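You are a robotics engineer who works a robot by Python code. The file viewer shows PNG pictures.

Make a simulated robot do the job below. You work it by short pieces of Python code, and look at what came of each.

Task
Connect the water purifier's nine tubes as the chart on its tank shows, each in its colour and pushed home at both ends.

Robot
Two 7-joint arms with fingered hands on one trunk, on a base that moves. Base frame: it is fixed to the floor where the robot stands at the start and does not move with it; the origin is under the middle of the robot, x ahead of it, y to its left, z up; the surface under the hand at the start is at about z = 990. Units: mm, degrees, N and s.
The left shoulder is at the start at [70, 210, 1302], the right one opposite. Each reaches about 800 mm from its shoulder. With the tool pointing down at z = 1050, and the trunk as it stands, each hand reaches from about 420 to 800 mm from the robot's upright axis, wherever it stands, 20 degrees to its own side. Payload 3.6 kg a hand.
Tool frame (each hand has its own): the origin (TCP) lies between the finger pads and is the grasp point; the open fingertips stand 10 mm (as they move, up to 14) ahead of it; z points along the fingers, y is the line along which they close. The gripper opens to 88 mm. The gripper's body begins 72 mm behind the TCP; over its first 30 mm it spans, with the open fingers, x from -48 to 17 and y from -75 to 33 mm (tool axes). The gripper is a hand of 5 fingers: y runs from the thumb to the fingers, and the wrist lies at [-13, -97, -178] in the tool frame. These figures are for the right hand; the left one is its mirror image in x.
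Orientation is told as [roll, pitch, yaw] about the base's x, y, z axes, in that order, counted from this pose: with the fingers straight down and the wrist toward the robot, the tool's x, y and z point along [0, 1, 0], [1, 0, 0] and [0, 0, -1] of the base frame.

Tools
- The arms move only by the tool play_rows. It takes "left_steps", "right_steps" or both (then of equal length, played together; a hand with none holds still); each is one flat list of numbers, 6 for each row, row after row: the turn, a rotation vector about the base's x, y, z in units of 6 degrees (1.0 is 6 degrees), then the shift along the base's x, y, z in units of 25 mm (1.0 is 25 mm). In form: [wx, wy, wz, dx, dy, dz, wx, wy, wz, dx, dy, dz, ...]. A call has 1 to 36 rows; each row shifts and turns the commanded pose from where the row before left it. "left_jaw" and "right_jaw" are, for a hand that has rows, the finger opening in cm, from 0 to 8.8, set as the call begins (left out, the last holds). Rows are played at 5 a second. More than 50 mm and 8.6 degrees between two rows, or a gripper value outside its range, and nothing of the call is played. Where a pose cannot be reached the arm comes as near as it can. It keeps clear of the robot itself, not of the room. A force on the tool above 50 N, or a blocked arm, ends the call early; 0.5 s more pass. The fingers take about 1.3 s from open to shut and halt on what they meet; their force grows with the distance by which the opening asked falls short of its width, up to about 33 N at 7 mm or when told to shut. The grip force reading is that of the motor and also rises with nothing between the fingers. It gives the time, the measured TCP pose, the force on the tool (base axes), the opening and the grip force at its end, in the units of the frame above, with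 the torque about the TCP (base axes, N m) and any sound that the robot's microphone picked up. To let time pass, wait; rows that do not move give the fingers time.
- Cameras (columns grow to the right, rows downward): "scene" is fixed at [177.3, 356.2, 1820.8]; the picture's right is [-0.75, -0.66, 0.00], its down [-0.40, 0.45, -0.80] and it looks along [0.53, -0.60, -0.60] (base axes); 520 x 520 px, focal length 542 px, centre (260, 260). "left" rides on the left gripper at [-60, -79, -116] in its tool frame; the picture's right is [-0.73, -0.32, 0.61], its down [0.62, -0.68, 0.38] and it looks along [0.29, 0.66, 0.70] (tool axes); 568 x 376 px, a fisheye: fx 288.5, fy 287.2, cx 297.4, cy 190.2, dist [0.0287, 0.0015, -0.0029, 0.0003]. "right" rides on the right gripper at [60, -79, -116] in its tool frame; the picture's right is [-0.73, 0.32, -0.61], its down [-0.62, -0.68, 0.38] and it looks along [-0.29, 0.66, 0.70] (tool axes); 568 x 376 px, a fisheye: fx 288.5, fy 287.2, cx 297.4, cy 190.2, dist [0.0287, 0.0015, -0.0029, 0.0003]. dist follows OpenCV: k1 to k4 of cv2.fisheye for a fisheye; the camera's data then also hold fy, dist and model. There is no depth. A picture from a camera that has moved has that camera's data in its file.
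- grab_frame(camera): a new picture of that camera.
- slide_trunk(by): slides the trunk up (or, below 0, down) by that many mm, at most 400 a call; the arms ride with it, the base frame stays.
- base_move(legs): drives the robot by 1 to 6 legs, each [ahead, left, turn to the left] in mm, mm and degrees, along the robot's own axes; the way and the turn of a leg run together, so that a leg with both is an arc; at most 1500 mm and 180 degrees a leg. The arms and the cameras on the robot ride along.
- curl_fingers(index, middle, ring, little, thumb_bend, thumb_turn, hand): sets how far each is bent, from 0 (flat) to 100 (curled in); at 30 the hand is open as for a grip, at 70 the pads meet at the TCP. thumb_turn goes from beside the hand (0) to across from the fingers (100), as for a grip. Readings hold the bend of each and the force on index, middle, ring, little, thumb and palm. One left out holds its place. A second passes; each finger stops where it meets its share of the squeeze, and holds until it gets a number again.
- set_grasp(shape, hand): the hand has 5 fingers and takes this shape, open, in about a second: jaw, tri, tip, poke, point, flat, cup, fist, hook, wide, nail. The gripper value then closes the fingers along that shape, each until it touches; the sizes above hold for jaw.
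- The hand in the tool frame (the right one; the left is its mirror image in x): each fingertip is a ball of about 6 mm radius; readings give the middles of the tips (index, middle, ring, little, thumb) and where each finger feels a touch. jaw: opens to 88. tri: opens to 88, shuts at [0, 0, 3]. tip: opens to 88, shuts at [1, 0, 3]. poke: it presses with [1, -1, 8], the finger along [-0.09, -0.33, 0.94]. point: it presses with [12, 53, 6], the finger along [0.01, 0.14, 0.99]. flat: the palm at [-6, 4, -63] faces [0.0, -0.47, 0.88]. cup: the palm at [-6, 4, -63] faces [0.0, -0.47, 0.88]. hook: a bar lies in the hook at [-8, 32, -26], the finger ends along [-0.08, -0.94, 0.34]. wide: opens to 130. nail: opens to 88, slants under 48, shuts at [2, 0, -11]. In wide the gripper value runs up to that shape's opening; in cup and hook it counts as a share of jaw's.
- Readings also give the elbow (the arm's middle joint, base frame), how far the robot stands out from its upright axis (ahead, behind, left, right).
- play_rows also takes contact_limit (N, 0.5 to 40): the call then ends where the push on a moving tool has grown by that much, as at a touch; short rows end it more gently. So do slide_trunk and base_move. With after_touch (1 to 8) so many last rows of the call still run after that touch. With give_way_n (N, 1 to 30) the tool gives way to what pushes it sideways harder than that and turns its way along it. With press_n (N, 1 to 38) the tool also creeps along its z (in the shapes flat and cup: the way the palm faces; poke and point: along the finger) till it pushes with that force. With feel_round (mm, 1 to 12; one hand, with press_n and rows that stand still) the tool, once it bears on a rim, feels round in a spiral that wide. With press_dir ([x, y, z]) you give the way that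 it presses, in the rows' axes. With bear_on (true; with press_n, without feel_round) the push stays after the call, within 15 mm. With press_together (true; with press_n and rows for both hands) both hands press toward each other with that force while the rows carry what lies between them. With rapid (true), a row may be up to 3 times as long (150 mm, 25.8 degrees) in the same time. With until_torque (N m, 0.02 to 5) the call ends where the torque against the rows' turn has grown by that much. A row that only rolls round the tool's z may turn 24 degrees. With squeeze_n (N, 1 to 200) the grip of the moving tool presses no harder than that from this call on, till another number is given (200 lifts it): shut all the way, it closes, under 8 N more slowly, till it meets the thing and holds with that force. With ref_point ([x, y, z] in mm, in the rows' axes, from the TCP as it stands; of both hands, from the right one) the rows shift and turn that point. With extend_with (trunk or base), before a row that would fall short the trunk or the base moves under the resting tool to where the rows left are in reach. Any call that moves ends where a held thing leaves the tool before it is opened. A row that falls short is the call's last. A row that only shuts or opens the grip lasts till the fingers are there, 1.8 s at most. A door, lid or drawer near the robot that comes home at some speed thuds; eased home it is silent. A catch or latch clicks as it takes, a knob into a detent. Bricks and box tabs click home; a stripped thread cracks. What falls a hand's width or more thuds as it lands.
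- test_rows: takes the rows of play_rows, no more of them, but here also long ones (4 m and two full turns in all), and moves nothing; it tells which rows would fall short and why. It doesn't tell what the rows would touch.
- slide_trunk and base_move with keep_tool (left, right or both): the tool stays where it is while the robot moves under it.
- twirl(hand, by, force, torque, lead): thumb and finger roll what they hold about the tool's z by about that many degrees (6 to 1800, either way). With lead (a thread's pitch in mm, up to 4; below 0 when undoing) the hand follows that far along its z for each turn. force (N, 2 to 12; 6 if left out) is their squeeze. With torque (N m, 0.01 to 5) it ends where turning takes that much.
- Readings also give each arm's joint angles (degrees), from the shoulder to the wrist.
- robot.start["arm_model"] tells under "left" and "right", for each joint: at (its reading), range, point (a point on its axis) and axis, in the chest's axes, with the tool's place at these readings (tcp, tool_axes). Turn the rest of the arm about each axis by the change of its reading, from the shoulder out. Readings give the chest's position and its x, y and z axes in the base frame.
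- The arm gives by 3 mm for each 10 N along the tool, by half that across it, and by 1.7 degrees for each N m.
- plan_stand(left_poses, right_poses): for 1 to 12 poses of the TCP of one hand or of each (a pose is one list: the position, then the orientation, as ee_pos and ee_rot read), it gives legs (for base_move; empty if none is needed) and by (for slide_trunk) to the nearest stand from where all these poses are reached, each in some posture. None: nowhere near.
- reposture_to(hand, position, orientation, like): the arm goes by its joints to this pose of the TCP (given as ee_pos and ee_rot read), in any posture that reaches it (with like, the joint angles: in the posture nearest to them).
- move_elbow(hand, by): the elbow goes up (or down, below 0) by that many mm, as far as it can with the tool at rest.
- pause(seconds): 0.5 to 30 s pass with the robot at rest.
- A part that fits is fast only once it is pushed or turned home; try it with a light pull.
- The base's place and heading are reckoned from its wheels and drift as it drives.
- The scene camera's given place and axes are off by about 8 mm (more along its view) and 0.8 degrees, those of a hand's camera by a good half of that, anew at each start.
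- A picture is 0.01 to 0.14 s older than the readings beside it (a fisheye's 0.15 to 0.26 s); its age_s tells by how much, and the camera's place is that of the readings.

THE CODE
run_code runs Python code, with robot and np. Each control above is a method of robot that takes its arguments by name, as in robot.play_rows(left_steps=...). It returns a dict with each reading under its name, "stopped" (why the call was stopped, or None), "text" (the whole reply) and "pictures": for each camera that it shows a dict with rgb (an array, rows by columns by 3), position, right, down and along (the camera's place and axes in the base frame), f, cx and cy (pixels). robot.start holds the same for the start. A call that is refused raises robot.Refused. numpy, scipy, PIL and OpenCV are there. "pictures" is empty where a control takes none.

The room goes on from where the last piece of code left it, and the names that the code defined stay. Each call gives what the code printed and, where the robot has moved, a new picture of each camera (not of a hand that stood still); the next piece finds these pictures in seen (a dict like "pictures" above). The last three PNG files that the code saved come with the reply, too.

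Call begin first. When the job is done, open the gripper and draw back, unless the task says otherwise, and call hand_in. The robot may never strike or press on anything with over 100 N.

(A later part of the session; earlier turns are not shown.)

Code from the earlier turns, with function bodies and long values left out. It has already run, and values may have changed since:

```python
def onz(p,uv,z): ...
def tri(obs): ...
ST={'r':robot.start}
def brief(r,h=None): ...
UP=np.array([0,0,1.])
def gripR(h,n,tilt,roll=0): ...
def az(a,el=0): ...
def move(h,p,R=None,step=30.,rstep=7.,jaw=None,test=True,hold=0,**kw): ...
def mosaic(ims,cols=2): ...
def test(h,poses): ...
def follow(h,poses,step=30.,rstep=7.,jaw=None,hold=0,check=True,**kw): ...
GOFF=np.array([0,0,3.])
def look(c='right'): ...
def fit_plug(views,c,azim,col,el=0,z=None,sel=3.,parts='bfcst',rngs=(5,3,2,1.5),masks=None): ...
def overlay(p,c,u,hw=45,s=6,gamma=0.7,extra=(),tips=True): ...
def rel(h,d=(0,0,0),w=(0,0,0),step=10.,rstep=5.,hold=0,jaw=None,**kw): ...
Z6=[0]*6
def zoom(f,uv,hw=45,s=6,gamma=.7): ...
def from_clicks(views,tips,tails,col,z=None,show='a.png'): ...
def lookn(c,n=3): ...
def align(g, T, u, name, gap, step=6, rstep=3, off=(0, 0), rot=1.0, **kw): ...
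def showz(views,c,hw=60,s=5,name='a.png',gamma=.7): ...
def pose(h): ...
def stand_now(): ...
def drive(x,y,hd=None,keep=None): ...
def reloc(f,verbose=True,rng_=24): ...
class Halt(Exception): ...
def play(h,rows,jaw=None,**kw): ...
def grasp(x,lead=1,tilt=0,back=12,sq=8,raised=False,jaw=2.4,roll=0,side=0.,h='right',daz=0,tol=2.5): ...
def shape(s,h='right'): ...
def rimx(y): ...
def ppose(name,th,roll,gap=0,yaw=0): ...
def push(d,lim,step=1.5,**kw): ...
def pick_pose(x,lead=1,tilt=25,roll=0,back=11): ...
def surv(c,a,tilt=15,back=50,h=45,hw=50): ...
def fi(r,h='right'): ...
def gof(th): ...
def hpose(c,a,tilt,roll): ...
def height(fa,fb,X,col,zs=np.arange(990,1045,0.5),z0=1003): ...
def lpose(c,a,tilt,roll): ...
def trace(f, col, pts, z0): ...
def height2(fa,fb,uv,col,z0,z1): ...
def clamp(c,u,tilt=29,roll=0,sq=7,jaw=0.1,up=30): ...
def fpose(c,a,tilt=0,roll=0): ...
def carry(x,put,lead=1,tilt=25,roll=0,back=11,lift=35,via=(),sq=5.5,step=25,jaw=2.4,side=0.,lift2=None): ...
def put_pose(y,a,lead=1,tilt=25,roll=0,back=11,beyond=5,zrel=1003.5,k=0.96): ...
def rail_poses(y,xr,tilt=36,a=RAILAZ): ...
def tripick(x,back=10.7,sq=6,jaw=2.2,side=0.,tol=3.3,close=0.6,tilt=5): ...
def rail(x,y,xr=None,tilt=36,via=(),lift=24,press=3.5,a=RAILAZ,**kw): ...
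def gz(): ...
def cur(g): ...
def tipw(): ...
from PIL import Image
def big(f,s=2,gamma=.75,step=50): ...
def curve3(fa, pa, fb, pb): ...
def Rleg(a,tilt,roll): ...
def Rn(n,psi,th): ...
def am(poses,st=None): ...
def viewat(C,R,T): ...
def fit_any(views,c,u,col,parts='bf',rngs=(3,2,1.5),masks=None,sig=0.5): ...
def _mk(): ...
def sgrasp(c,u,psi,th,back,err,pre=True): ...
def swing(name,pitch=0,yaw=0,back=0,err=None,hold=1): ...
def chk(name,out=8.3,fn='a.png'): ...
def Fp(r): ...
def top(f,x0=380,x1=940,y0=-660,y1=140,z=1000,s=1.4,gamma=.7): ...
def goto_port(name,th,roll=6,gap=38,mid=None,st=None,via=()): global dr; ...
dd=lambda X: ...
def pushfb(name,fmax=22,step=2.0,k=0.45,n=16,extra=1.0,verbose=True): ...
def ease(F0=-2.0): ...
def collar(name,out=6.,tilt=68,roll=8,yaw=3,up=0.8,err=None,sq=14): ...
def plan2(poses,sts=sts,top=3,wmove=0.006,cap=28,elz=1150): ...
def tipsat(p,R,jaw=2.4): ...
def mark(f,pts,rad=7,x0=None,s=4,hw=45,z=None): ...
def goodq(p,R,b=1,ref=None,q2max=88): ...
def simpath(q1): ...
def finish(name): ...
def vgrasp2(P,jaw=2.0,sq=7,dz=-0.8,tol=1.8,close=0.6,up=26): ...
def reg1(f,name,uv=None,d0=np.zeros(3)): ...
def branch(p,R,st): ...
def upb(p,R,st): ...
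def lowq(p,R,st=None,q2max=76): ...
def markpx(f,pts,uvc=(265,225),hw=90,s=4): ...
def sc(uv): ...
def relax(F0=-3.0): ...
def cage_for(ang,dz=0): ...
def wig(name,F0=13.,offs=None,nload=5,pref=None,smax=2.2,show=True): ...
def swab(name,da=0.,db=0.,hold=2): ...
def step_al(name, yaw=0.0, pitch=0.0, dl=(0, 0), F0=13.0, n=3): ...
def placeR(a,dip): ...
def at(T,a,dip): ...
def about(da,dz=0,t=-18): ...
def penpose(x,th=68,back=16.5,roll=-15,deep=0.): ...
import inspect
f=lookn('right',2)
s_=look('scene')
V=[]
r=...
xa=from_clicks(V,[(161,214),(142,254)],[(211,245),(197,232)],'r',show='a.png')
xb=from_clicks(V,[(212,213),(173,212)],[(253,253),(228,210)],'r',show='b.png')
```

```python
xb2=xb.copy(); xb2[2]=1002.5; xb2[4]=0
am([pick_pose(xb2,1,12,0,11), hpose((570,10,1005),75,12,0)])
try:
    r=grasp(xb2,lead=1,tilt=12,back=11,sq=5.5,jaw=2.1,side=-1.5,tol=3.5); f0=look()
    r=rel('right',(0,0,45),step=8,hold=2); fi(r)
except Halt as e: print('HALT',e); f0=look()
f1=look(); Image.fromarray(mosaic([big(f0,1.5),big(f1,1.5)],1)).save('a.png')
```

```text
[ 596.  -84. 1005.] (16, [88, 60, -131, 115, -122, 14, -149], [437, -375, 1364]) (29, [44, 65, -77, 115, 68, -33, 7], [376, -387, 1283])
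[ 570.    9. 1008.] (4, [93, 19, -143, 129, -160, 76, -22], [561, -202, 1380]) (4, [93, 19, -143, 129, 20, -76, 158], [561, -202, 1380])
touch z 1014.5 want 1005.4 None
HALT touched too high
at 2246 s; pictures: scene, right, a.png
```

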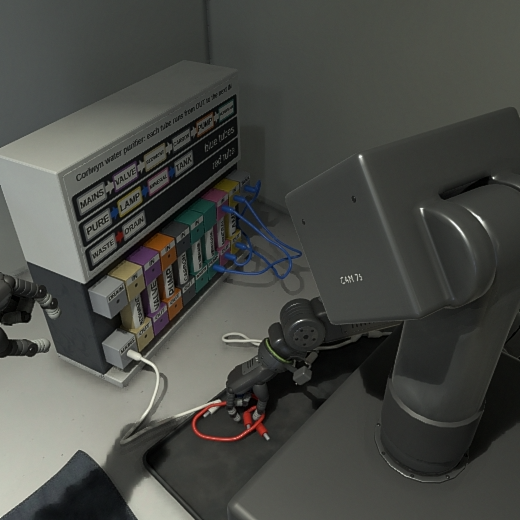

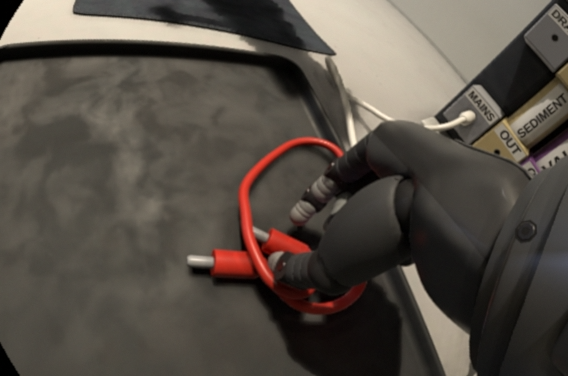

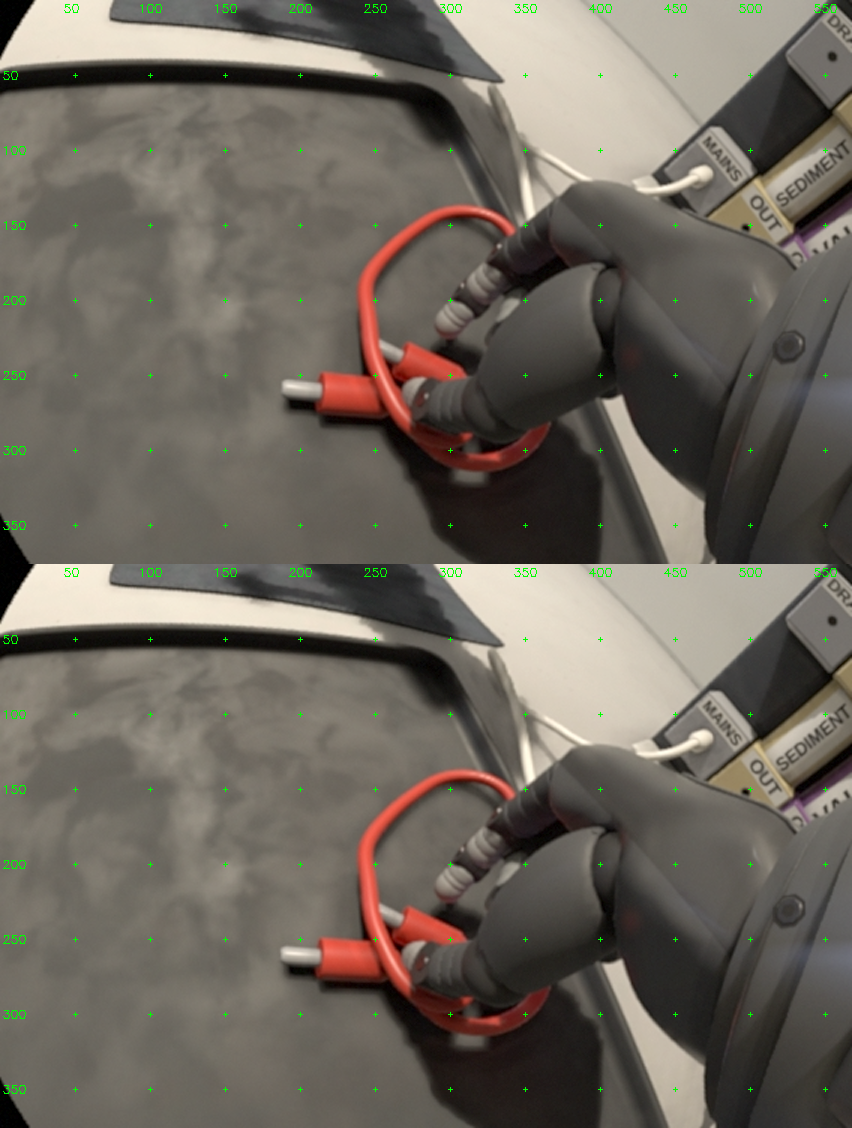

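```python
r=rel('right',(0,0,22),step=8)
xa2=xa.copy(); xa2[2]=1002; xa2[4]=0
am([pick_pose(xa2,1,2,0,7.5)])
try:
    r=grasp(xa2,lead=1,tilt=2,back=7.5,sq=6,jaw=2.4,tol=3.0); f0=look()
    r=rel('right',az(175)*25+UP*3,step=6,hold=1); fi(r)
    r=rel('right',(0,-45,8),step=8,hold=2); fi(r)
except Halt as e: print('HALT',e); f0=look()
f1=look(); Image.fromarray(mosaic([big(f0,1.5),big(f1,1.5)],1)).save('a.png')
```

```text
[ 561.  -83. 1005.] (21, [4, 52, -28, 120, -115, 60, 151], [303, -353, 1190]) (24, [45, 67, -80, 120, 70, -36, -16], [370, -393, 1290])
touch z 1004.7 want 1005.0 None
pos [546.4, -98.5, 1004.9] rot [1.7, 0.1, 63.6] F [0.55, 0.74, 2.18] M [0.06, -0.01, -0.02] open 7.5 grip 5.8 ff [7.7, 0.0, 0.1, 0.1, 6.5, 0.1] tips [[0.8, 11.8, 4.6], [-7.1, -3.4, -48.6], [0.8, -9.9, 3.3]] stop None [('right_touch', [[1.1, 8.3, 5.3], None, None, None, [1.8, -6.3, 2.2]])]
t 2255.5 open 7.4 ff [6.1, 0.0, 6.1] tips [[0.8, 11.8, 4.6], [-7.2, -1.9, -49.6], [0.8, -9.9, 3.3]] F [-0.5, -0.3, -0.7] touch [[0.7, 7.4, 3.3], [1.3, -6.0, 3.2]] 
t 2257.1 open 7.4 ff [6.0, 0.0, 5.9] tips [[0.8, 11.8, 4.6], [-7.2, -1.9, -49.6], [0.8, -9.9, 3.3]] F [0.27, 0.14, -0.06] touch [[0.7, 8.1, 4.9], [0.2, -5.5, 2.7]]
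at 2257 s; pictures: scene, right, a.png
```

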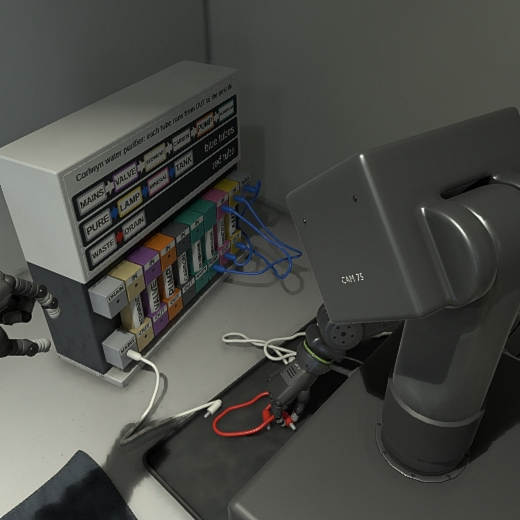

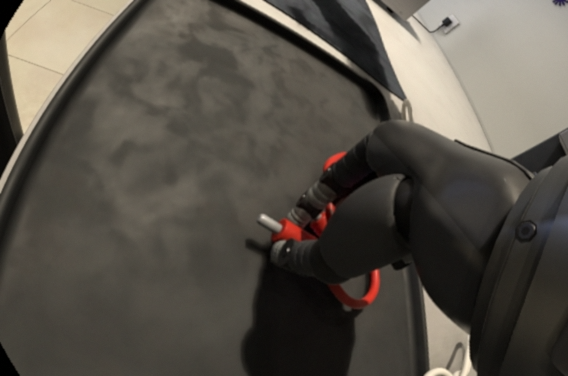

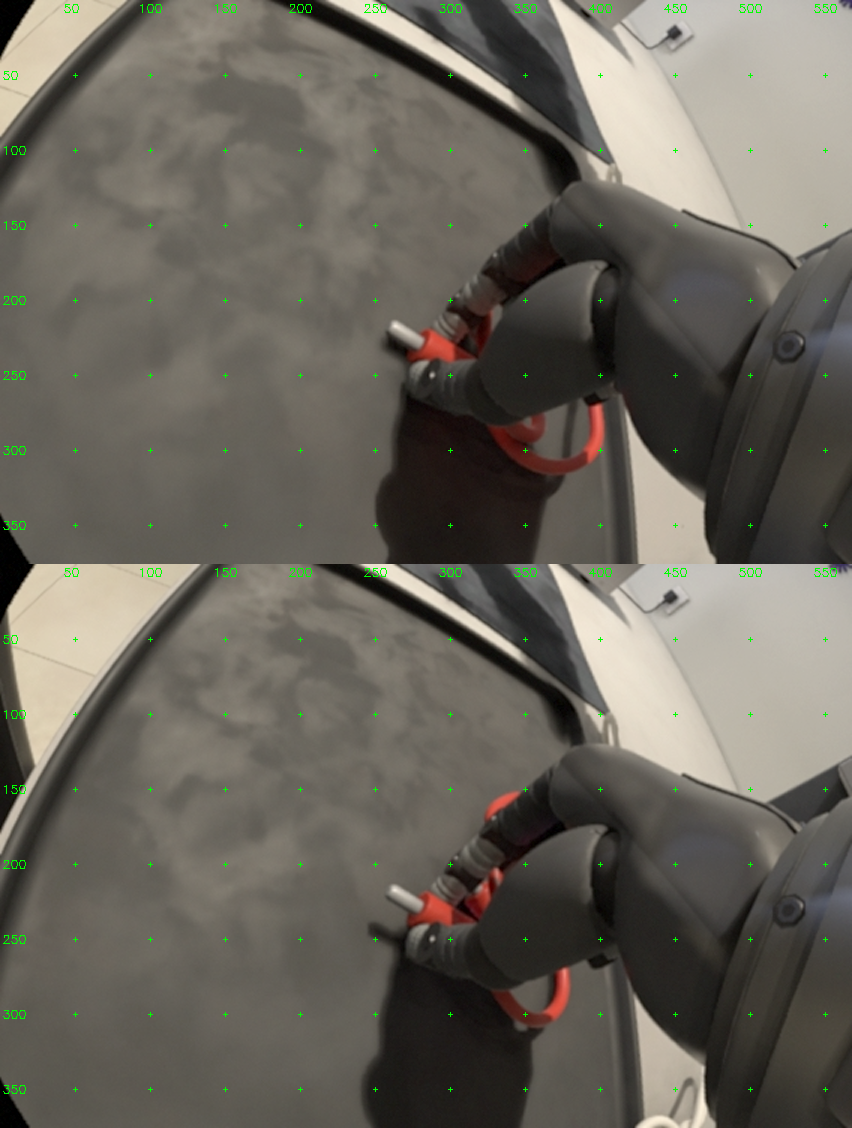

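```python
fr=[]
for i in range(3):
    r=rel('right',(15,0,30),step=12,hold=1); fi(r); s_=look('scene'); fr.append(zoom(s_,(265,395),65,4,.8))
Image.fromarray(mosaic(fr,3)).save('a.png')
```

```text
t 2258.2 open 7.1 ff [5.8, 0.0, 5.9] tips [[0.8, 11.8, 4.6], [-7.2, -1.9, -49.6], [1.1, -10.5, 3.3]] F [-0.6, 0.6, -0.2] touch [[1.1, 7.4, 4.2], [1.6, -6.3, 2.4]] 
t 2259.2 open 7.1 ff [5.9, 0.0, 5.9] tips [[0.8, 11.8, 4.6], [-7.2, -1.9, -49.6], [1.1, -10.5, 3.3]] F [0.3, 0.5, -0.7] touch [[0.4, 8.2, 4.3], [0.9, -6.0, 2.9]] 
t 2260.4 open 7.1 ff [5.9, 0.1, 5.8] tips [[0.8, 11.8, 4.6], [-7.2, -1.9, -49.6], [1.1, -10.5, 3.3]] F [0.1, 0.1, -1.2] touch [[0.1, 8.0, 4.3], [1.6, -6.0, 2.9]]
at 2260 s; pictures: scene, right, a.png
```

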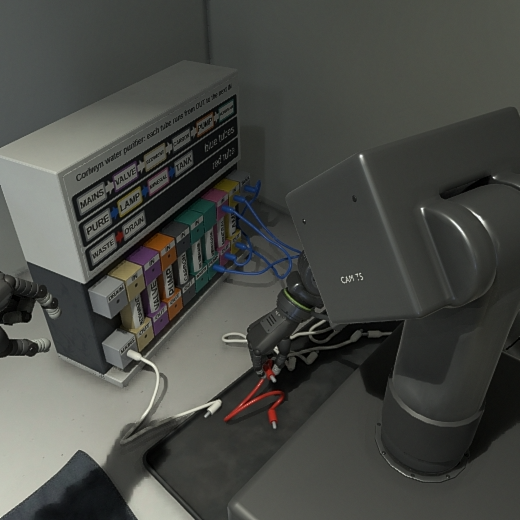

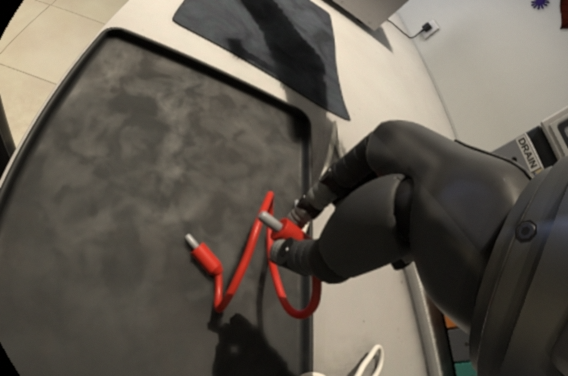

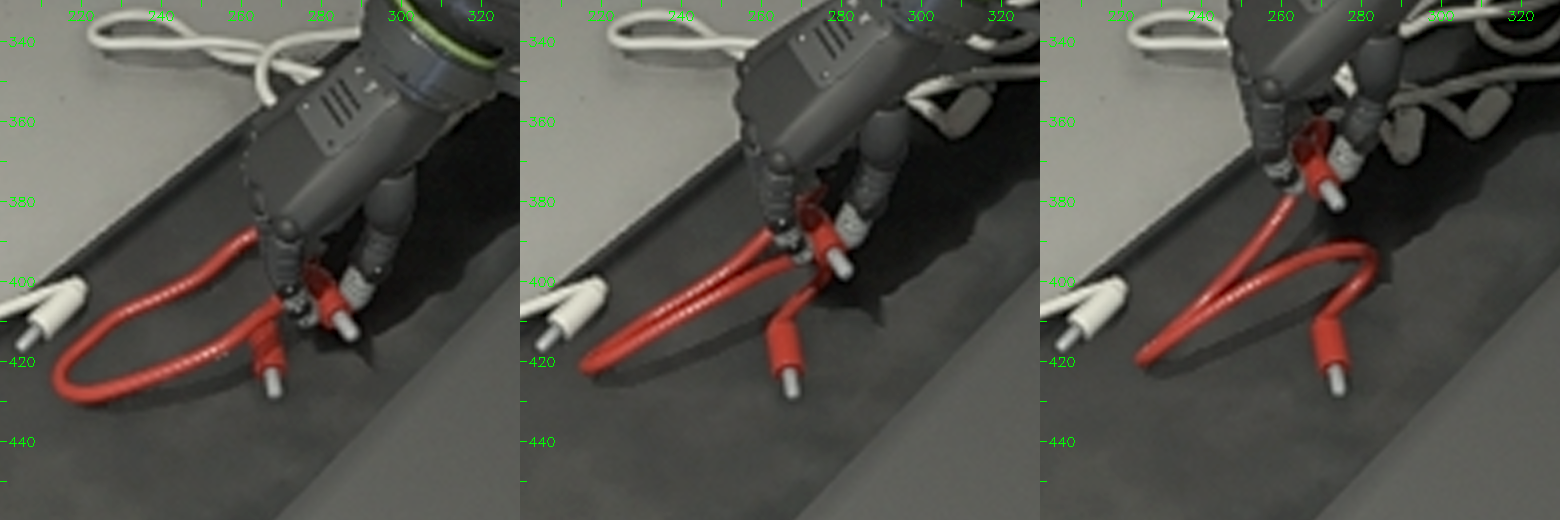

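```python
p2,R2=put_pose(-168,166,1,2,0,7.5,beyond=5,zrel=1002.5)
print(p2, gz())
r=follow('right',[(p2+np.array([10,0,75]),R2),(p2+UP*30,R2),(p2+UP*6,R2)],step=15,hold=1); fi(r)
r=move('right',p2,R2,step=3,contact_limit=3,test=False); fi(r); print(gz())
s_=look('scene'); f1=look()
Image.fromarray(mosaic([zoom(s_,(255,380),65,5,.8),zoom(f1,(290,240),108,3,.7)[:648,:648]],2)).save('a.png')
```

```text
[ 645.29 -163.26 1008.  ] [ 580.5 -126.1 1102.7]
t 2263.5 open 7.1 ff [6.2, 0.0, 6.2] tips [[1.8, 11.8, 4.0], [-7.2, -1.9, -49.6], [-0.5, -9.7, 3.0]] F [0.1, -0.4, 2.0] touch [[-0.2, 7.7, 4.0], [0.7, -6.0, 2.9]] 
t 2264.5 open 8.3 ff [7.2, 0.0, 7.9] tips [[1.5, 10.8, 4.2], [-7.2, -1.9, -49.6], [-0.5, -9.7, 3.0]] F [-0.4, 0.1, 4.2] touch [[1.5, 8.4, 3.6], [1.1, -6.6, 2.7]] 
[ 644.9 -163.5 1005.6]
at 2265 s; pictures: scene, right, a.png
```

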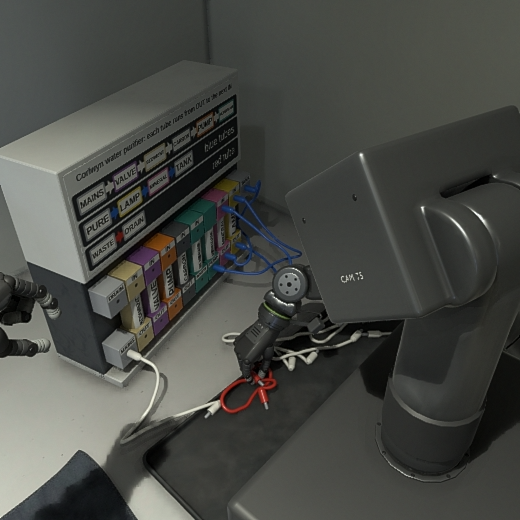

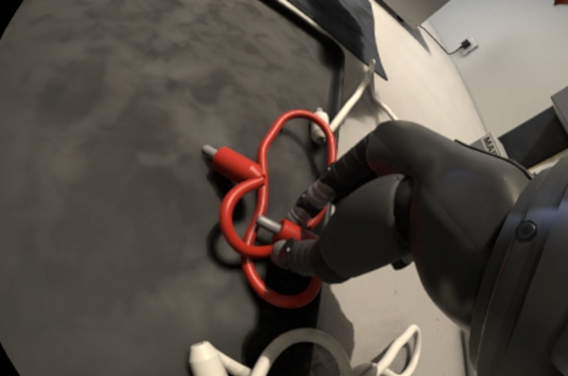

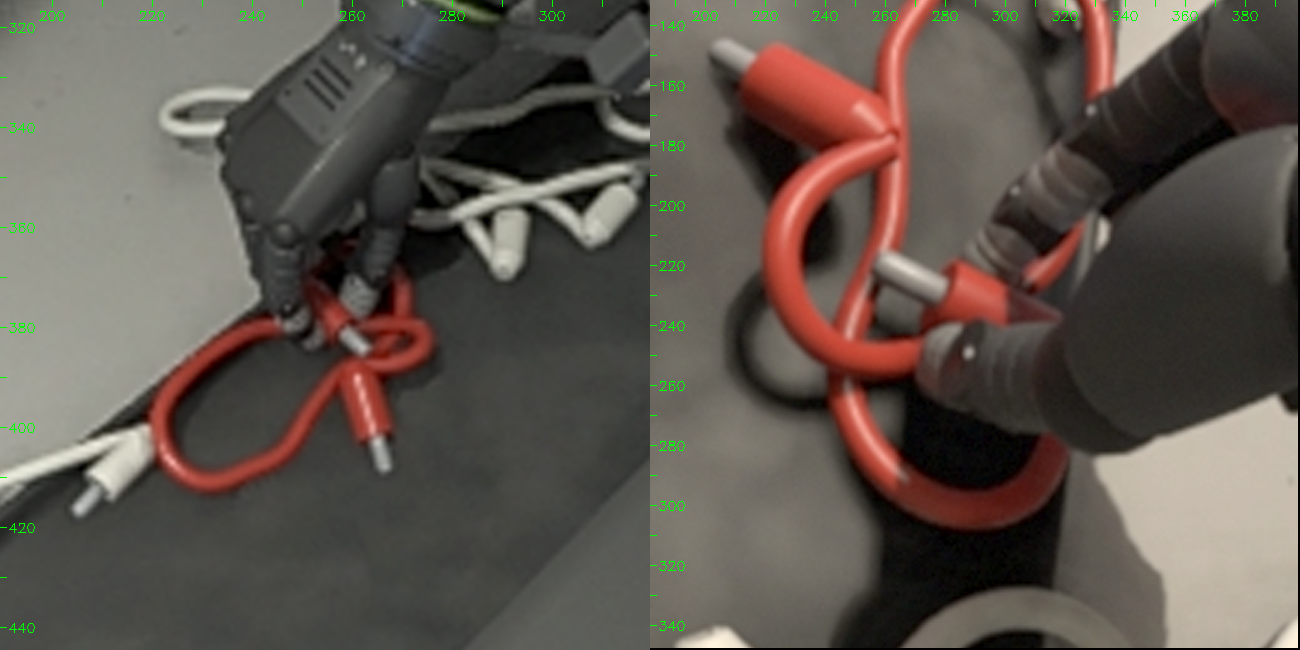

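```python
r=rel('right',(0,0,3),step=3)
r=play('right',[Z6]*3,jaw=2.4,squeeze_n=200); r=rel('right',(0,0,35),step=8)
def sv(P):
    V=[]
    for c_,a_,t_ in P:
        p,R=hpose(c_,a_,t_,0); r=follow('right',[(p,R)],hold=3); V.append(lookn('right',2))
    return V
V=sv((((670,-185,1062),155,15),((630,-205,1062),95,10)))
showz(V,np.array([635,-135,1002.]),hw=80,s=4)
```

```text
at 2272 s; pictures: scene, right, a.png
```

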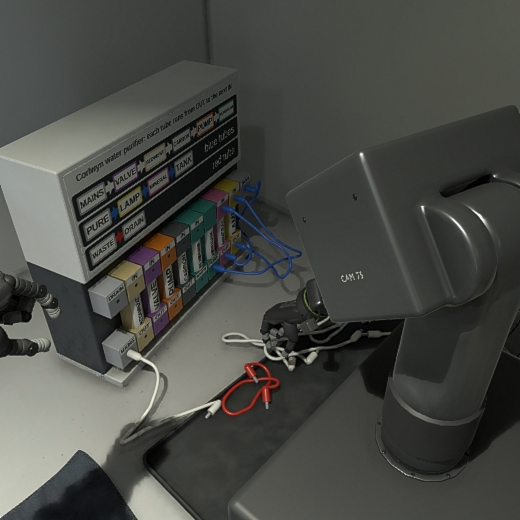

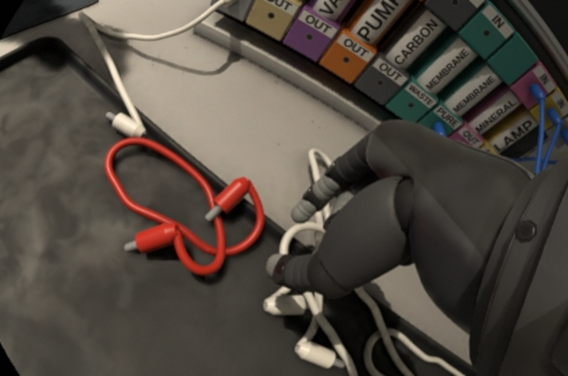

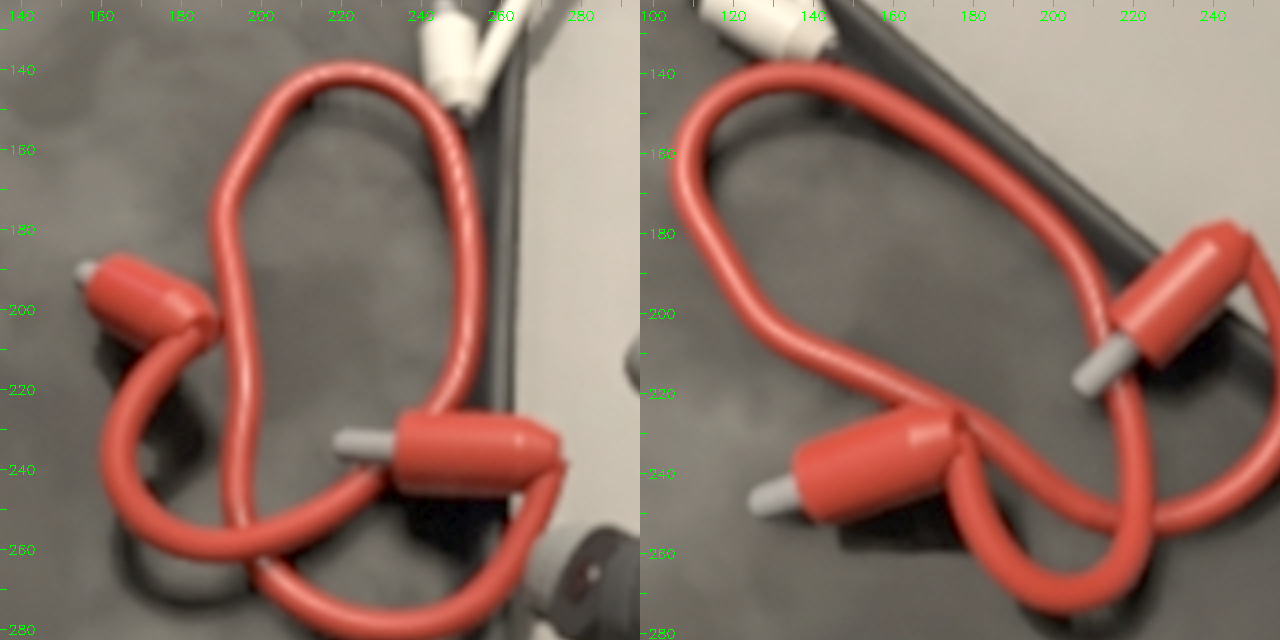

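```python
xa=from_clicks(V,[(218,233),(205,219)],[(275,236),(248,180)],'r',show='a.png')
xb=from_clicks(V,[(154,190),(124,248)],[(188,204),(178,227)],'r',show='b.png')
C=curve3(V[0],[(273,243),(268,258),(255,274),(235,279),(212,273),(196,257),(194,240),(196,218),(192,190),(192,170),(205,146),(225,141),(245,152),(252,180),(250,215),(228,245),(210,255),(190,259),(172,254),(163,237),(168,218),(182,205)],V[1],[(249,183),(256,200),(259,220),(252,240),(235,250),(215,251),(195,240),(180,228),(155,216),(130,205),(115,185),(108,165),(115,147),(135,140),(160,148),(185,164),(205,182),(214,205),(219,225),(221,248),(215,266),(200,271),(186,262),(178,245),(176,232)])
```

```text
len 42.7 plug [ 651.9 -159.9 1004.1  169.3  -28. ] [44, 45] 0.3
len 42.8 plug [ 596.1 -134.  1000.6  137.1  -33.9] [42, 44] 0.34
(273, 243) [250. 185.] [ 675. -169. 1017.] [ 0.2 -0.2]
(268, 258) [255. 198.] [ 673. -178. 1010.] [ 0.3 -0.2]
(255, 274) [259. 217.] [ 666. -188. 1004.] [ 0.3 -0.2]
(235, 279) [254. 234.] [ 652. -193. 1003.] [ 0.2 -0.2]
(212, 273) [238. 248.] [ 636. -189. 1000.] [ 0.1 -0.1]
(196, 257) [220. 252.] [ 624. -180. 1003.] [ 0.2 -0.2]
(194, 240) [221. 242.] [ 621. -176. 1024.] [ 0.3 -0.2]
(196, 218) [219. 227.] [ 620. -171. 1042.] [ 0.3 -0.2]
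(192, 190) [216. 213.] [ 615. -166. 1063.] [ 0. -0.]
(192, 170) [211. 199.] [ 613. -161. 1074.] [ 0.2 -0.2]
(205, 146) [211. 199.] [ 613. -159. 1084.] [-10.3   6.9]
(225, 141) [211. 199.] [ 618. -157. 1085.] [-19.3  10.7]
(245, 152) [211. 199.] [ 627. -155. 1076.] [-24.1  11.7]
(252, 180) [211. 199.] [ 640. -152. 1050.] [-17.8   9.4]
(250, 215) [205. 183.] [ 663. -141. 1001.] [ 0.1 -0.1]
(228, 245) [218. 219.] [ 648. -165.  995.] [ 0.3 -0.3]
(210, 255) [220. 240.] [ 634. -175.  998.] [ 0.1 -0.1]
(190, 259) [218. 258.] [ 620. -181. 1001.] [ 0. -0.]
(172, 254) [200. 271.] [ 608. -177.  993.] [ 0.1 -0.1]
(163, 237) [212. 267.] [ 602. -181. 1031.] [ 0.1 -0. ]
(168, 218) [182. 253.] [ 602. -161. 1018.] [-0.2  0.2]
(182, 205) [176. 233.] [ 610. -151. 1019.] [-0.2  0.2]
at 2272 s; pictures: a.png, b.png
```

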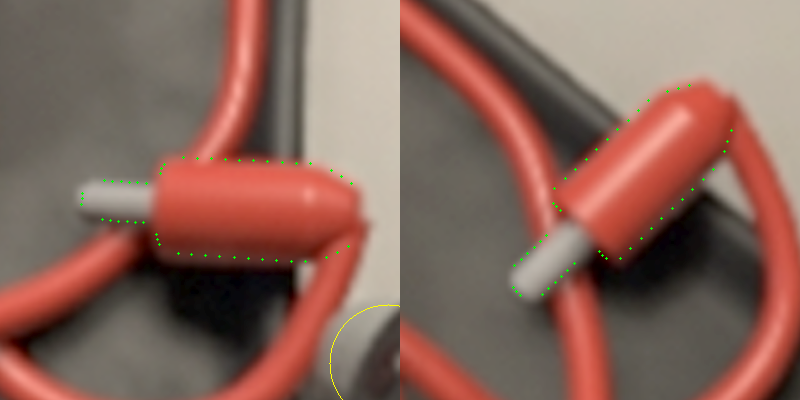

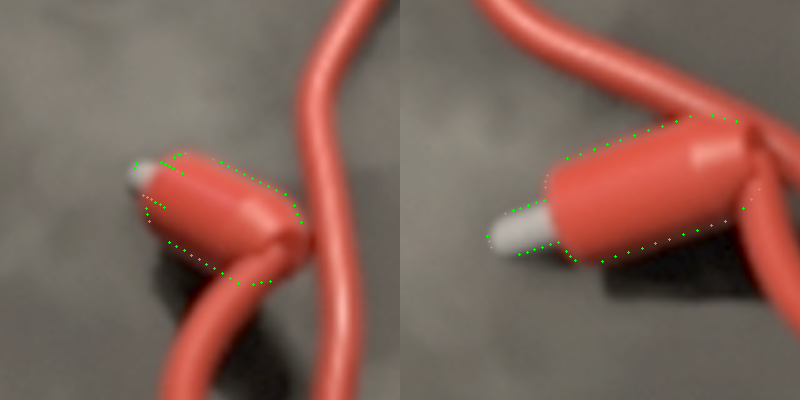

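```python
x=xa.copy(); x[2]+=2.8
for th,back,roll in ((60,15.5,-6),(55,14.5,-5),(63,16.5,-8)):
    p,R=penpose(x,th,back,roll); print(th,back,roll,np.round(tipsat(p,R,2.2),1).tolist())
th=60; p,R=penpose(x,th,15.5,-6)
def mp(c,a,el,th,roll): R=gripR('right',az(a,el),th,roll); return np.array(c,float)-R@GOFF,R
mid=[(p+UP*40,R),mp((680,-175,1090),130,-22,th,-3),mp((715,-195,1100),85,-15,th,0),mp((765,-225,1085),40,-6,th,4)]
Pt=ppose('L5',th,6,42)
am([(p,R)]+mid+[Pt,ppose('L5',th,6,0),collar('L5',0,70)])
print(test('right',[(p+UP*30,R),(p,R)]+mid+[Pt]))
```

```text
60 15.5 -6 [[661.8, -144.7, 1019.5], [673.7, -145.6, 1012.1], [663.0, -179.7, 1012.6]]
55 14.5 -5 [[660.8, -144.3, 1018.2], [673.2, -145.6, 1011.9], [662.0, -179.5, 1012.4]]
63 16.5 -8 [[662.5, -145.1, 1020.8], [674.1, -145.5, 1012.9], [664.1, -179.8, 1012.5]]
[ 667. -163. 1017.] (2, [83, 33, -141, 48, -3, 79, 86], [527, -272, 1334]) (1, [78, 37, -124, 48, 162, -80, -88], [515, -286, 1318])
[ 667. -163. 1057.] (3, [90, 37, -140, 56, -6, 78, 90], [521, -290, 1366]) (2, [83, 42, -123, 56, 159, -79, -82], [507, -305, 1345])
[ 681. -176. 1092.] (29, [85, 62, -116, 79, -21, 52, 129], [431, -379, 1363]) (23, [65, 64, -86, 79, 141, -57, -41], [413, -383, 1324])
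[ 715. -197. 1102.] (16, [11, 61, -20, 99, -90, 38, -156], [322, -386, 1243]) (45, [25, 71, -43, 99, 101, -26, 22], [335, -404, 1292])
[ 763. -227. 1087.] (5, [2, 30, 2, 106, -159, 49, -99], [304, -273, 1124]) (38, [18, 63, -39, 106, 9, -38, 133], [335, -385, 1248])
[ 837. -273. 1060.] (-2, [93, -13, 145, 87, -166, 40, 114], [568, -69, 1379]) (33, [16, 23, -7, 87, -14, -48, 119], [370, -237, 1124])
[ 878. -264. 1060.] (4, [27, -3, 23, 76, 160, 37, -96], [427, -114, 1128]) (37, [24, 14, -1, 76, -18, -43, 111], [411, -195, 1128])
[ 862. -266. 1063.] (11, [19, 19, -8, 79, 153, 40, -44], [385, -218, 1123]) (36, [19, 19, -8, 79, -27, -40, 136], [385, -218, 1123])
TEST: right hand would fall short: row 29, 30, 31, 32, 33 (row 29: joint 3, 5 at its end (1 is at the shoulder); short by 4.0 mm and 3.0 degrees; another posture of the arm reaches the last pose; with extend_with the robot looks for a place from which the rows are in reach)
False
at 2272 s; pictures: scene
```

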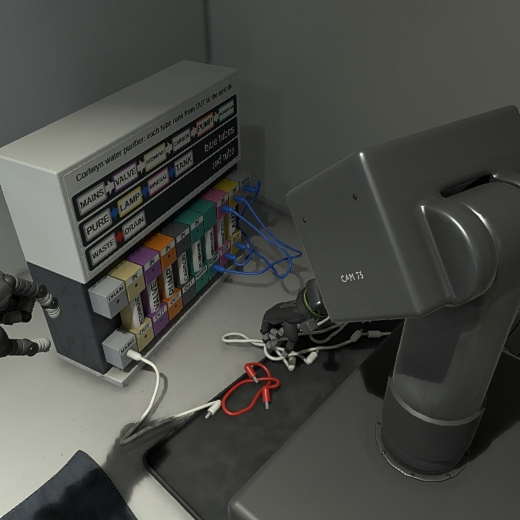

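```python
print(stand_now())
for th in (60,52,45):
    p,R=penpose(x,th,15.5,-6); print('th',th); am([(p,R)])
    for st in ((235,87,0,1388),(235,30,0,1388),(200,30,15,1388),(200,87,15,1388),(200,87,-15,1388),(235,87,0,1440),(235,87,0,1340)):
        print(st,end=' '); am([(p,R)],st)
```

```text
[ 195.58   87.24    0.06 1388.6 ]
th 60
[ 667. -163. 1017.] (2, [83, 33, -141, 48, -3, 79, 86], [527, -272, 1334]) (1, [78, 37, -124, 48, 162, -80, -88], [515, -286, 1318])
(235, 87, 0, 1388) [ 667. -163. 1017.] (11, [85, 43, -134, 65, -14, 70, 91], [539, -315, 1347]) (8, [79, 46, -121, 65, 156, -72, -84], [527, -325, 1330])
(235, 30, 0, 1388) [ 667. -163. 1017.] (17, [83, 41, -127, 71, -19, 64, 98], [546, -362, 1341]) (13, [76, 44, -115, 71, 151, -66, -76], [533, -372, 1321])
(200, 30, 15, 1388) [ 667. -163. 1017.] (17, [83, 60, -129, 74, -18, 64, 95], [551, -353, 1350]) (13, [67, 63, -102, 74, 147, -68, -76], [530, -368, 1319])
(200, 87, 15, 1388) [ 667. -163. 1017.] (10, [85, 61, -136, 67, -13, 71, 88], [545, -304, 1354]) (7, [70, 65, -110, 67, 152, -74, -84], [525, -319, 1328])
(200, 87, -15, 1388) [ 667. -163. 1017.] (-99, [64, 5, -58, 11, -83, 103, 94], [485, -210, 1269]) (-99, [64, 5, -58, 11, 97, -103, -86], [485, -210, 1269])
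(235, 87, 0, 1440) [ 667. -163. 1017.] (9, [77, 36, -137, 53, -7, 72, 84], [551, -287, 1361]) (7, [70, 40, -119, 53, 157, -74, -90], [534, -300, 1342])
(235, 87, 0, 1340) [ 667. -163. 1017.] (10, [92, 47, -133, 72, -18, 71, 97], [527, -333, 1328]) (8, [85, 51, -120, 72, 153, -73, -77], [514, -343, 1307])
th 52
[ 667. -163. 1017.] (14, [85, 41, -133, 61, -13, 67, 87], [508, -305, 1349]) (11, [77, 45, -115, 61, 151, -70, -85], [491, -319, 1324])
(235, 87, 0, 1388) [ 667. -163. 1017.] (18, [82, 51, -122, 74, -27, 63, 95], [510, -345, 1344]) (17, [78, 53, -115, 74, 147, -64, -82], [503, -349, 1333])
(235, 30, 0, 1388) [ 667. -163. 1017.] (25, [82, 47, -122, 80, -29, 56, 101], [525, -387, 1343]) (22, [73, 50, -107, 80, 140, -59, -73], [511, -395, 1318])
(200, 30, 15, 1388) [ 667. -163. 1017.] (25, [81, 66, -122, 82, -27, 56, 98], [528, -377, 1351]) (22, [66, 68, -100, 82, 142, -59, -76], [512, -386, 1327])
(200, 87, 15, 1388) [ 667. -163. 1017.] (18, [80, 70, -121, 76, -27, 63, 92], [513, -333, 1351]) (16, [71, 71, -109, 76, 148, -65, -85], [506, -337, 1340])
(200, 87, -15, 1388) [ 667. -163. 1017.] (1, [81, 12, -141, 35, -1, 80, 84], [487, -253, 1318]) (0, [78, 15, -126, 35, 164, -80, -92], [479, -262, 1307])
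(235, 87, 0, 1440) [ 667. -163. 1017.] (19, [77, 44, -128, 65, -19, 61, 85], [529, -319, 1370]) (16, [67, 48, -108, 65, 145, -65, -87], [508, -331, 1344])
(235, 87, 0, 1340) [ 667. -163. 1017.] (18, [92, 54, -127, 81, -27, 63, 99], [503, -356, 1329]) (16, [87, 56, -119, 81, 148, -65, -78], [496, -361, 1317])
th 45
[ 666. -163. 1017.] (21, [82, 49, -121, 70, -27, 60, 91], [481, -335, 1344]) (18, [74, 51, -107, 70, 142, -63, -83], [469, -341, 1323])
(235, 87, 0, 1388) [ 666. -163. 1017.] (26, [83, 56, -121, 82, -32, 55, 94], [493, -361, 1349]) (22, [72, 58, -104, 82, 137, -59, -80], [478, -367, 1324])
(235, 30, 0, 1388) [ 666. -163. 1017.] (31, [77, 53, -112, 87, -41, 50, 105], [503, -407, 1333]) (28, [72, 54, -104, 87, 134, -53, -72], [495, -410, 1320])
(200, 30, 15, 1388) [ 666. -163. 1017.] (31, [71, 72, -107, 89, -39, 50, 102], [503, -397, 1342]) (28, [60, 72, -93, 89, 135, -53, -75], [495, -400, 1328])
(200, 87, 15, 1388) [ 666. -163. 1017.] (25, [80, 74, -119, 83, -31, 56, 91], [495, -348, 1356]) (21, [55, 76, -88, 83, 138, -60, -83], [478, -354, 1331])
(200, 87, -15, 1388) [ 666. -163. 1017.] (14, [83, 21, -129, 50, -15, 67, 86], [469, -293, 1335]) (11, [77, 24, -114, 50, 149, -70, -88], [457, -303, 1313])
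(235, 87, 0, 1440) [ 666. -163. 1017.] (26, [75, 51, -121, 73, -27, 53, 86], [507, -342, 1372]) (23, [67, 53, -106, 73, 141, -57, -87], [491, -349, 1351])
(235, 87, 0, 1340) [ 666. -163. 1017.] (23, [87, 60, -117, 88, -37, 58, 102], [477, -375, 1319]) (21, [87, 60, -117, 88, 143, -58, -78], [477, -375, 1319])
at 2272 s; pictures: none, as the robot has not moved
```

```python
st=(235,45,0,1388); th=58; p,R=penpose(x,th,15.5,-6)
am([(p,R),ppose('L5',th,6,42),ppose('L5',th,6,0),collar('L5',0,70)],st)
r=rel('right',(0,0,20),step=10)
r=drive(235,45,0,keep='right')
V=sv((((640,-215,1065),90,12),))
g,d,obs=reloc(V[0]); V=[lookn('right',2)]
V+=sv((((690,-190,1062),150,18),))
def refit(V,x,col,show='a.png'):
    y,n,e=fit_plug(V,x[:3],x[3],col,el=x[4],sel=15.,rngs=(6,4,2.5,2,1.5)); print('refit',y.round(1),n,round(e,2))
    Image.fromarray(mosaic([overlay(f,y[:3],az(y[3],y[4]),hw=40,s=5) for f in V],len(V))).save(show); return y
xa=refit(V,xa,'r')
```

```text
[ 667. -163. 1017.] (18, [84, 43, -128, 72, -20, 63, 97], [539, -357, 1345]) (14, [77, 46, -115, 72, 150, -66, -77], [526, -367, 1324])
[ 837. -273. 1060.] (0, [11, 29, -17, 99, 164, 59, -50], [384, -303, 1126]) (22, [11, 29, -17, 99, -16, -59, 130], [384, -303, 1126])
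[ 878. -264. 1060.] (6, [23, -17, 30, 89, 157, 40, -108], [443, -86, 1125]) (25, [18, 22, -16, 89, -18, -56, 125], [420, -273, 1125])
[ 862. -266. 1063.] (13, [14, 27, -22, 91, 151, 53, -29], [398, -295, 1127]) (21, [14, 27, -22, 91, -29, -53, 151], [398, -295, 1127])
base [ 234.1   45.9   -0.2 1387.9] None
reg right [0.01 0.91 0.97 0.18 0.3  0.03] {'L1': 0.05, 'L2': 0.03, 'L3': 0.08, 'L4': 0.09, 'L5': 0.01, 'U5': 0.08}
refit [ 651.  -160.5 1005.5  170.2  -25.5] [45, 44] 0.32
at 2278 s; pictures: scene, right, left, a.png
```

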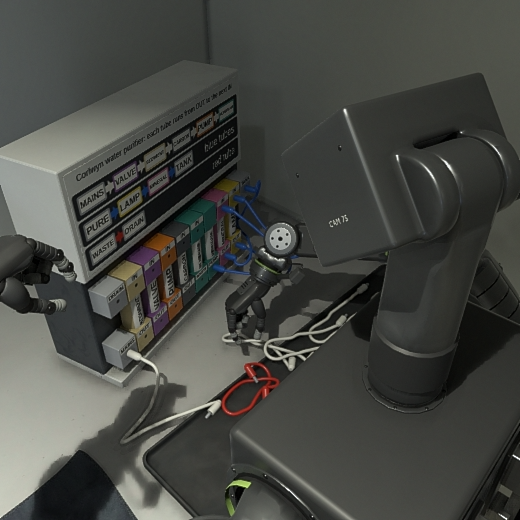

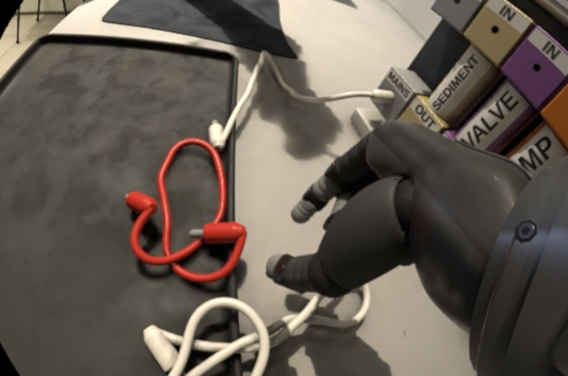

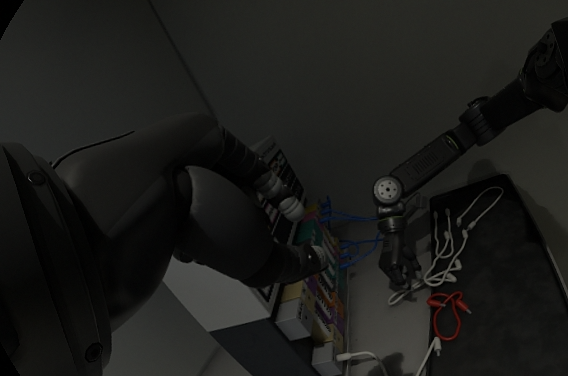

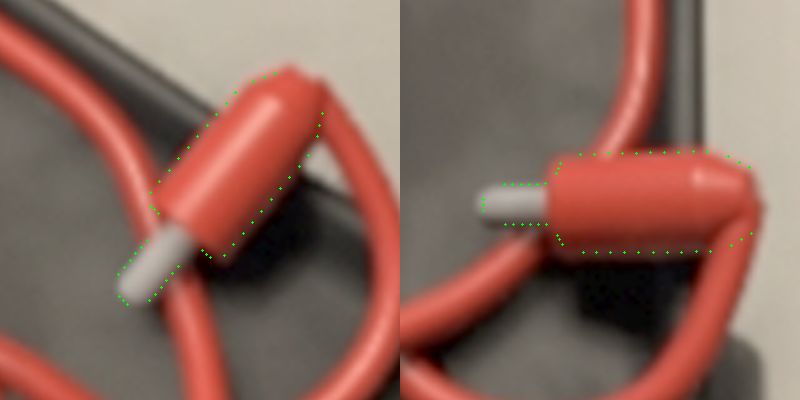

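```python
print('left',pose('left')[0].round(), ST['r']['left_wrist_force'])
x=xa.copy(); x[2]+=1.0; th=58
def pen(x,th,back=16,roll=-6,jaw=2.2,side=0.,sq=7,tol=3.0,dz=-0.7,deep=0.):
    p,R=penpose(x,th,back,roll,deep); p=p+side*R[:,1]; print(np.round(tipsat(p,R,jaw),1).tolist())
    if not test('right',[(p+UP*28,R),(p,R)]): raise RuntimeError('pick not reachable')
    if ST['r']['right_shape']!='tri': play('right',[Z6],squeeze_n=200); shape('tri')
    r=follow('right',[(p+UP*28,R)],hold=2,jaw=jaw,check=False); r=move('right',p+UP*13,R,hold=1,test=False)
    r=move('right',p+UP*dz,R,step=2,contact_limit=2.0,test=False); e=pose('right')[0][2]-p[2]; print('z-want',round(e,1)); fi(r)
    f0=look(); ST['f0']=f0
    if e>tol: Image.fromarray(zoom(f0,(280,232),45,8,.65)).save('a.png'); raise Halt('touched too high')
    r=play('right',[Z6]*7,jaw=0.6,squeeze_n=sq); fi(r); f1=look()
    Image.fromarray(mosaic([zoom(f,(280,232),45,7,.65) for f in (f0,f1)],2)).save('a.png'); return r
try: r=pen(x,th,15.5,-6,2.2,side=1.5)
except Halt as e: print('HALT',e)
```

```text
left [ 635.  156. 1440.] [-0.2, -1.4, 1.0]
[[661.3, -143.8, 1018.7], [673.1, -144.6, 1011.2], [662.8, -178.7, 1011.7]]
z-want 6.2
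t 2283.9 open 21.6 ff [0.0, 0.0, 0.0] tips [[6.8, 17.3, 2.7], [-8.4, 17.1, 2.8], [0.2, -18.2, 3.0]] F [0.8, -0.1, 0.0] touch [] stopped in row 5 (right h
HALT touched too high
at 2284 s; pictures: scene, right, a.png
```

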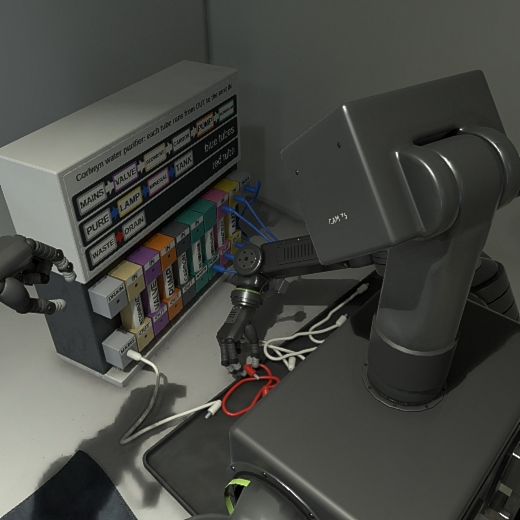

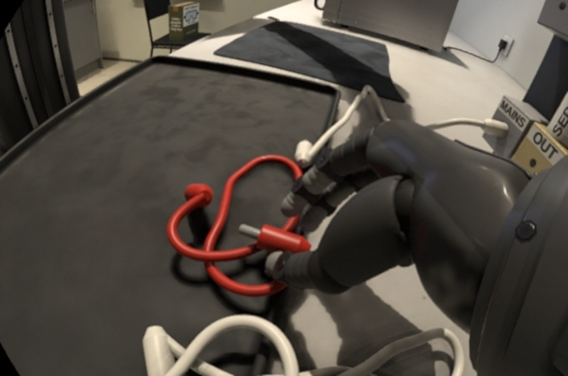

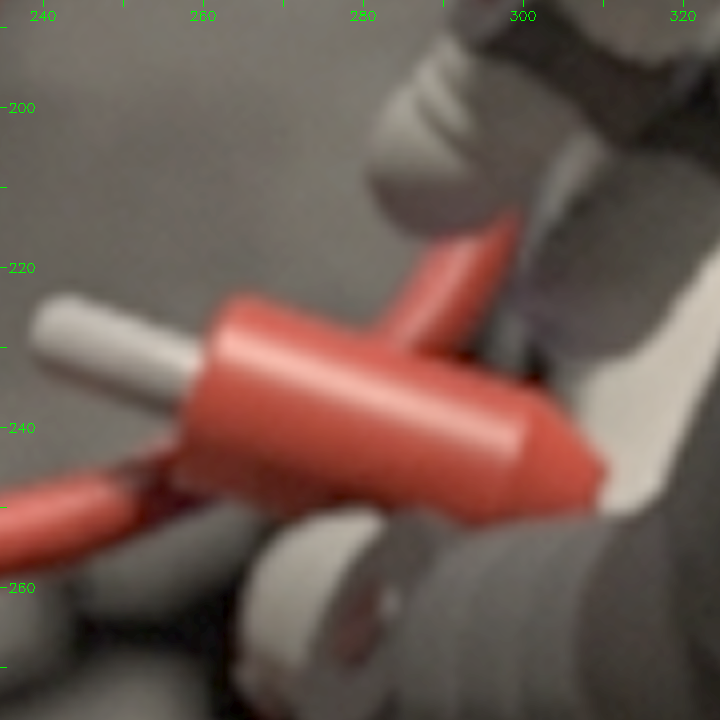

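```python
p,R=penpose(x,th,15.5,-6); p=p+1.5*R[:,1]
for i in range(4):
    e=pose('right')[0][2]-p[2]
    r=move('right',p+UP*max(e-2,-0.5),R,step=2,hold=2,test=False); print(round(pose('right')[0][2]-p[2],1),end=' '); fi(r)
    if r['right_mean force'][2]>2.5: break
print(r['right_fingertips'])
f0=look(); Image.fromarray(mosaic([overlay(f0,x[:3],az(x[3],x[4]),hw=45,s=7),zoom(f0,(280,232),45,7,.65)],2)).save('a.png')
```

```text
4.1 t 2286.1 open 24.0 ff [0.0, 0.3, 0.1] tips [[6.8, 17.3, 2.7], [-8.4, 17.1, 2.8], [0.5, -18.9, 2.4]] F [-0.07, -0.35, 2.57] touch [] 
[[6.8, 17.3, 2.7], [-8.4, 17.1, 2.8], [-20.9, -6.5, -46.1], [-30.7, -7.1, -50.8], [0.5, -18.9, 2.4]]
at 2286 s; pictures: scene, a.png
```

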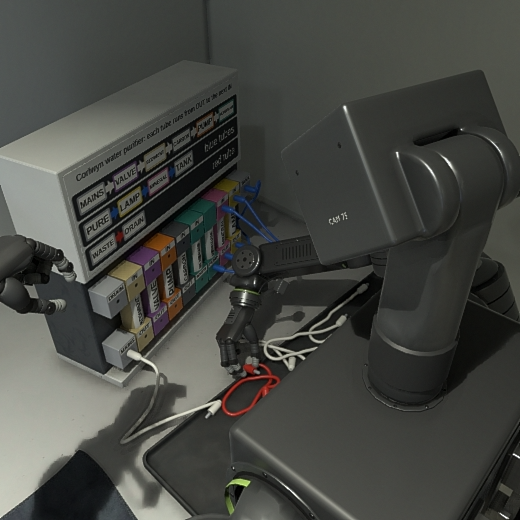

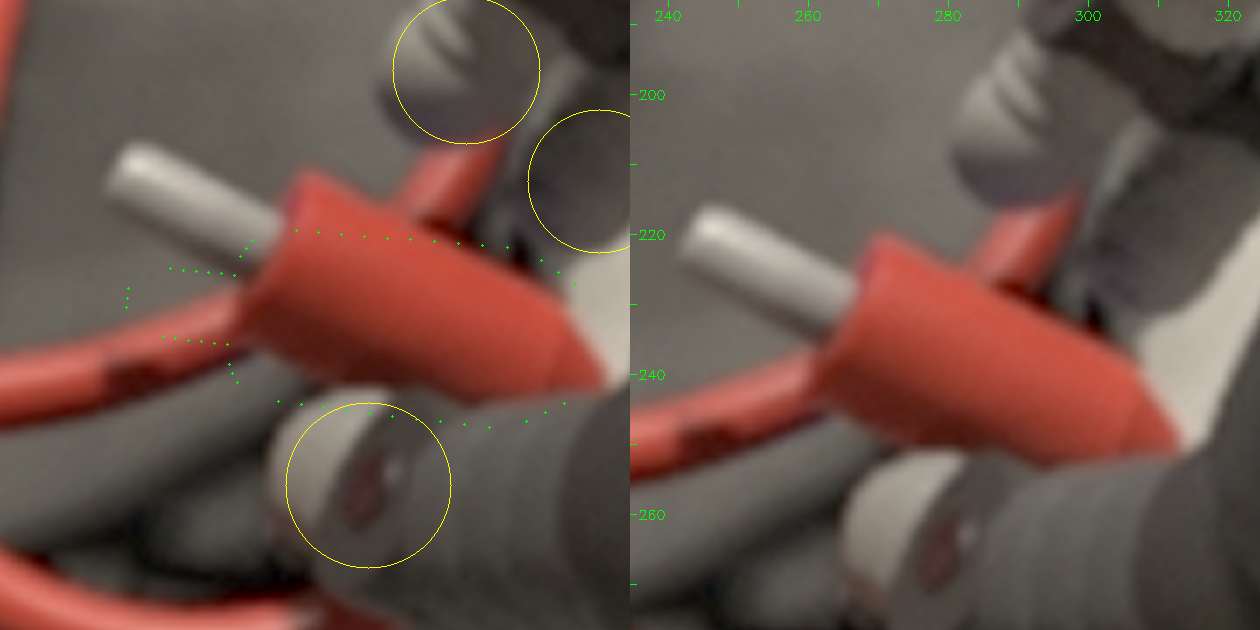

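```python
r=rel('right',(0,0,6),step=3,hold=2); f0=look()
p,R=penpose(x,th,14,-4); p=p+4.2*R[:,1]
r=move('right',p+UP*9,R,step=3,hold=1,test=False); f1=look()
for e in (6,3.5,1.5,0):
    r=move('right',p+UP*e,R,step=2,hold=2,test=False); print(round(pose('right')[0][2]-p[2],1),end=' '); fi(r)
    if r['right_mean force'][2]>2.0: break
f2=look(); Image.fromarray(mosaic([overlay(f,x[:3],az(x[3],x[4]),hw=45,s=5) for f in (f0,f1,f2)],3)).save('a.png')
```

```text
6.1 t 2289.6 open 20.9 ff [0.0, 0.1, 0.1] tips [[6.8, 17.3, 2.7], [-8.4, 17.1, 2.8], [0.0, -18.5, 2.6]] F [-0.19, 0.01, 0.6] touch [] 
4.0 t 2290.8 open 21.2 ff [0.0, 4.3, 0.1] tips [[6.8, 17.3, 2.7], [-7.1, 15.8, 3.0], [0.0, -18.5, 2.6]] F [-0.69, 0.32, 3.83] touch [[-9.4, 14.4, 10.4]]
at 2291 s; pictures: scene, right, a.png
```

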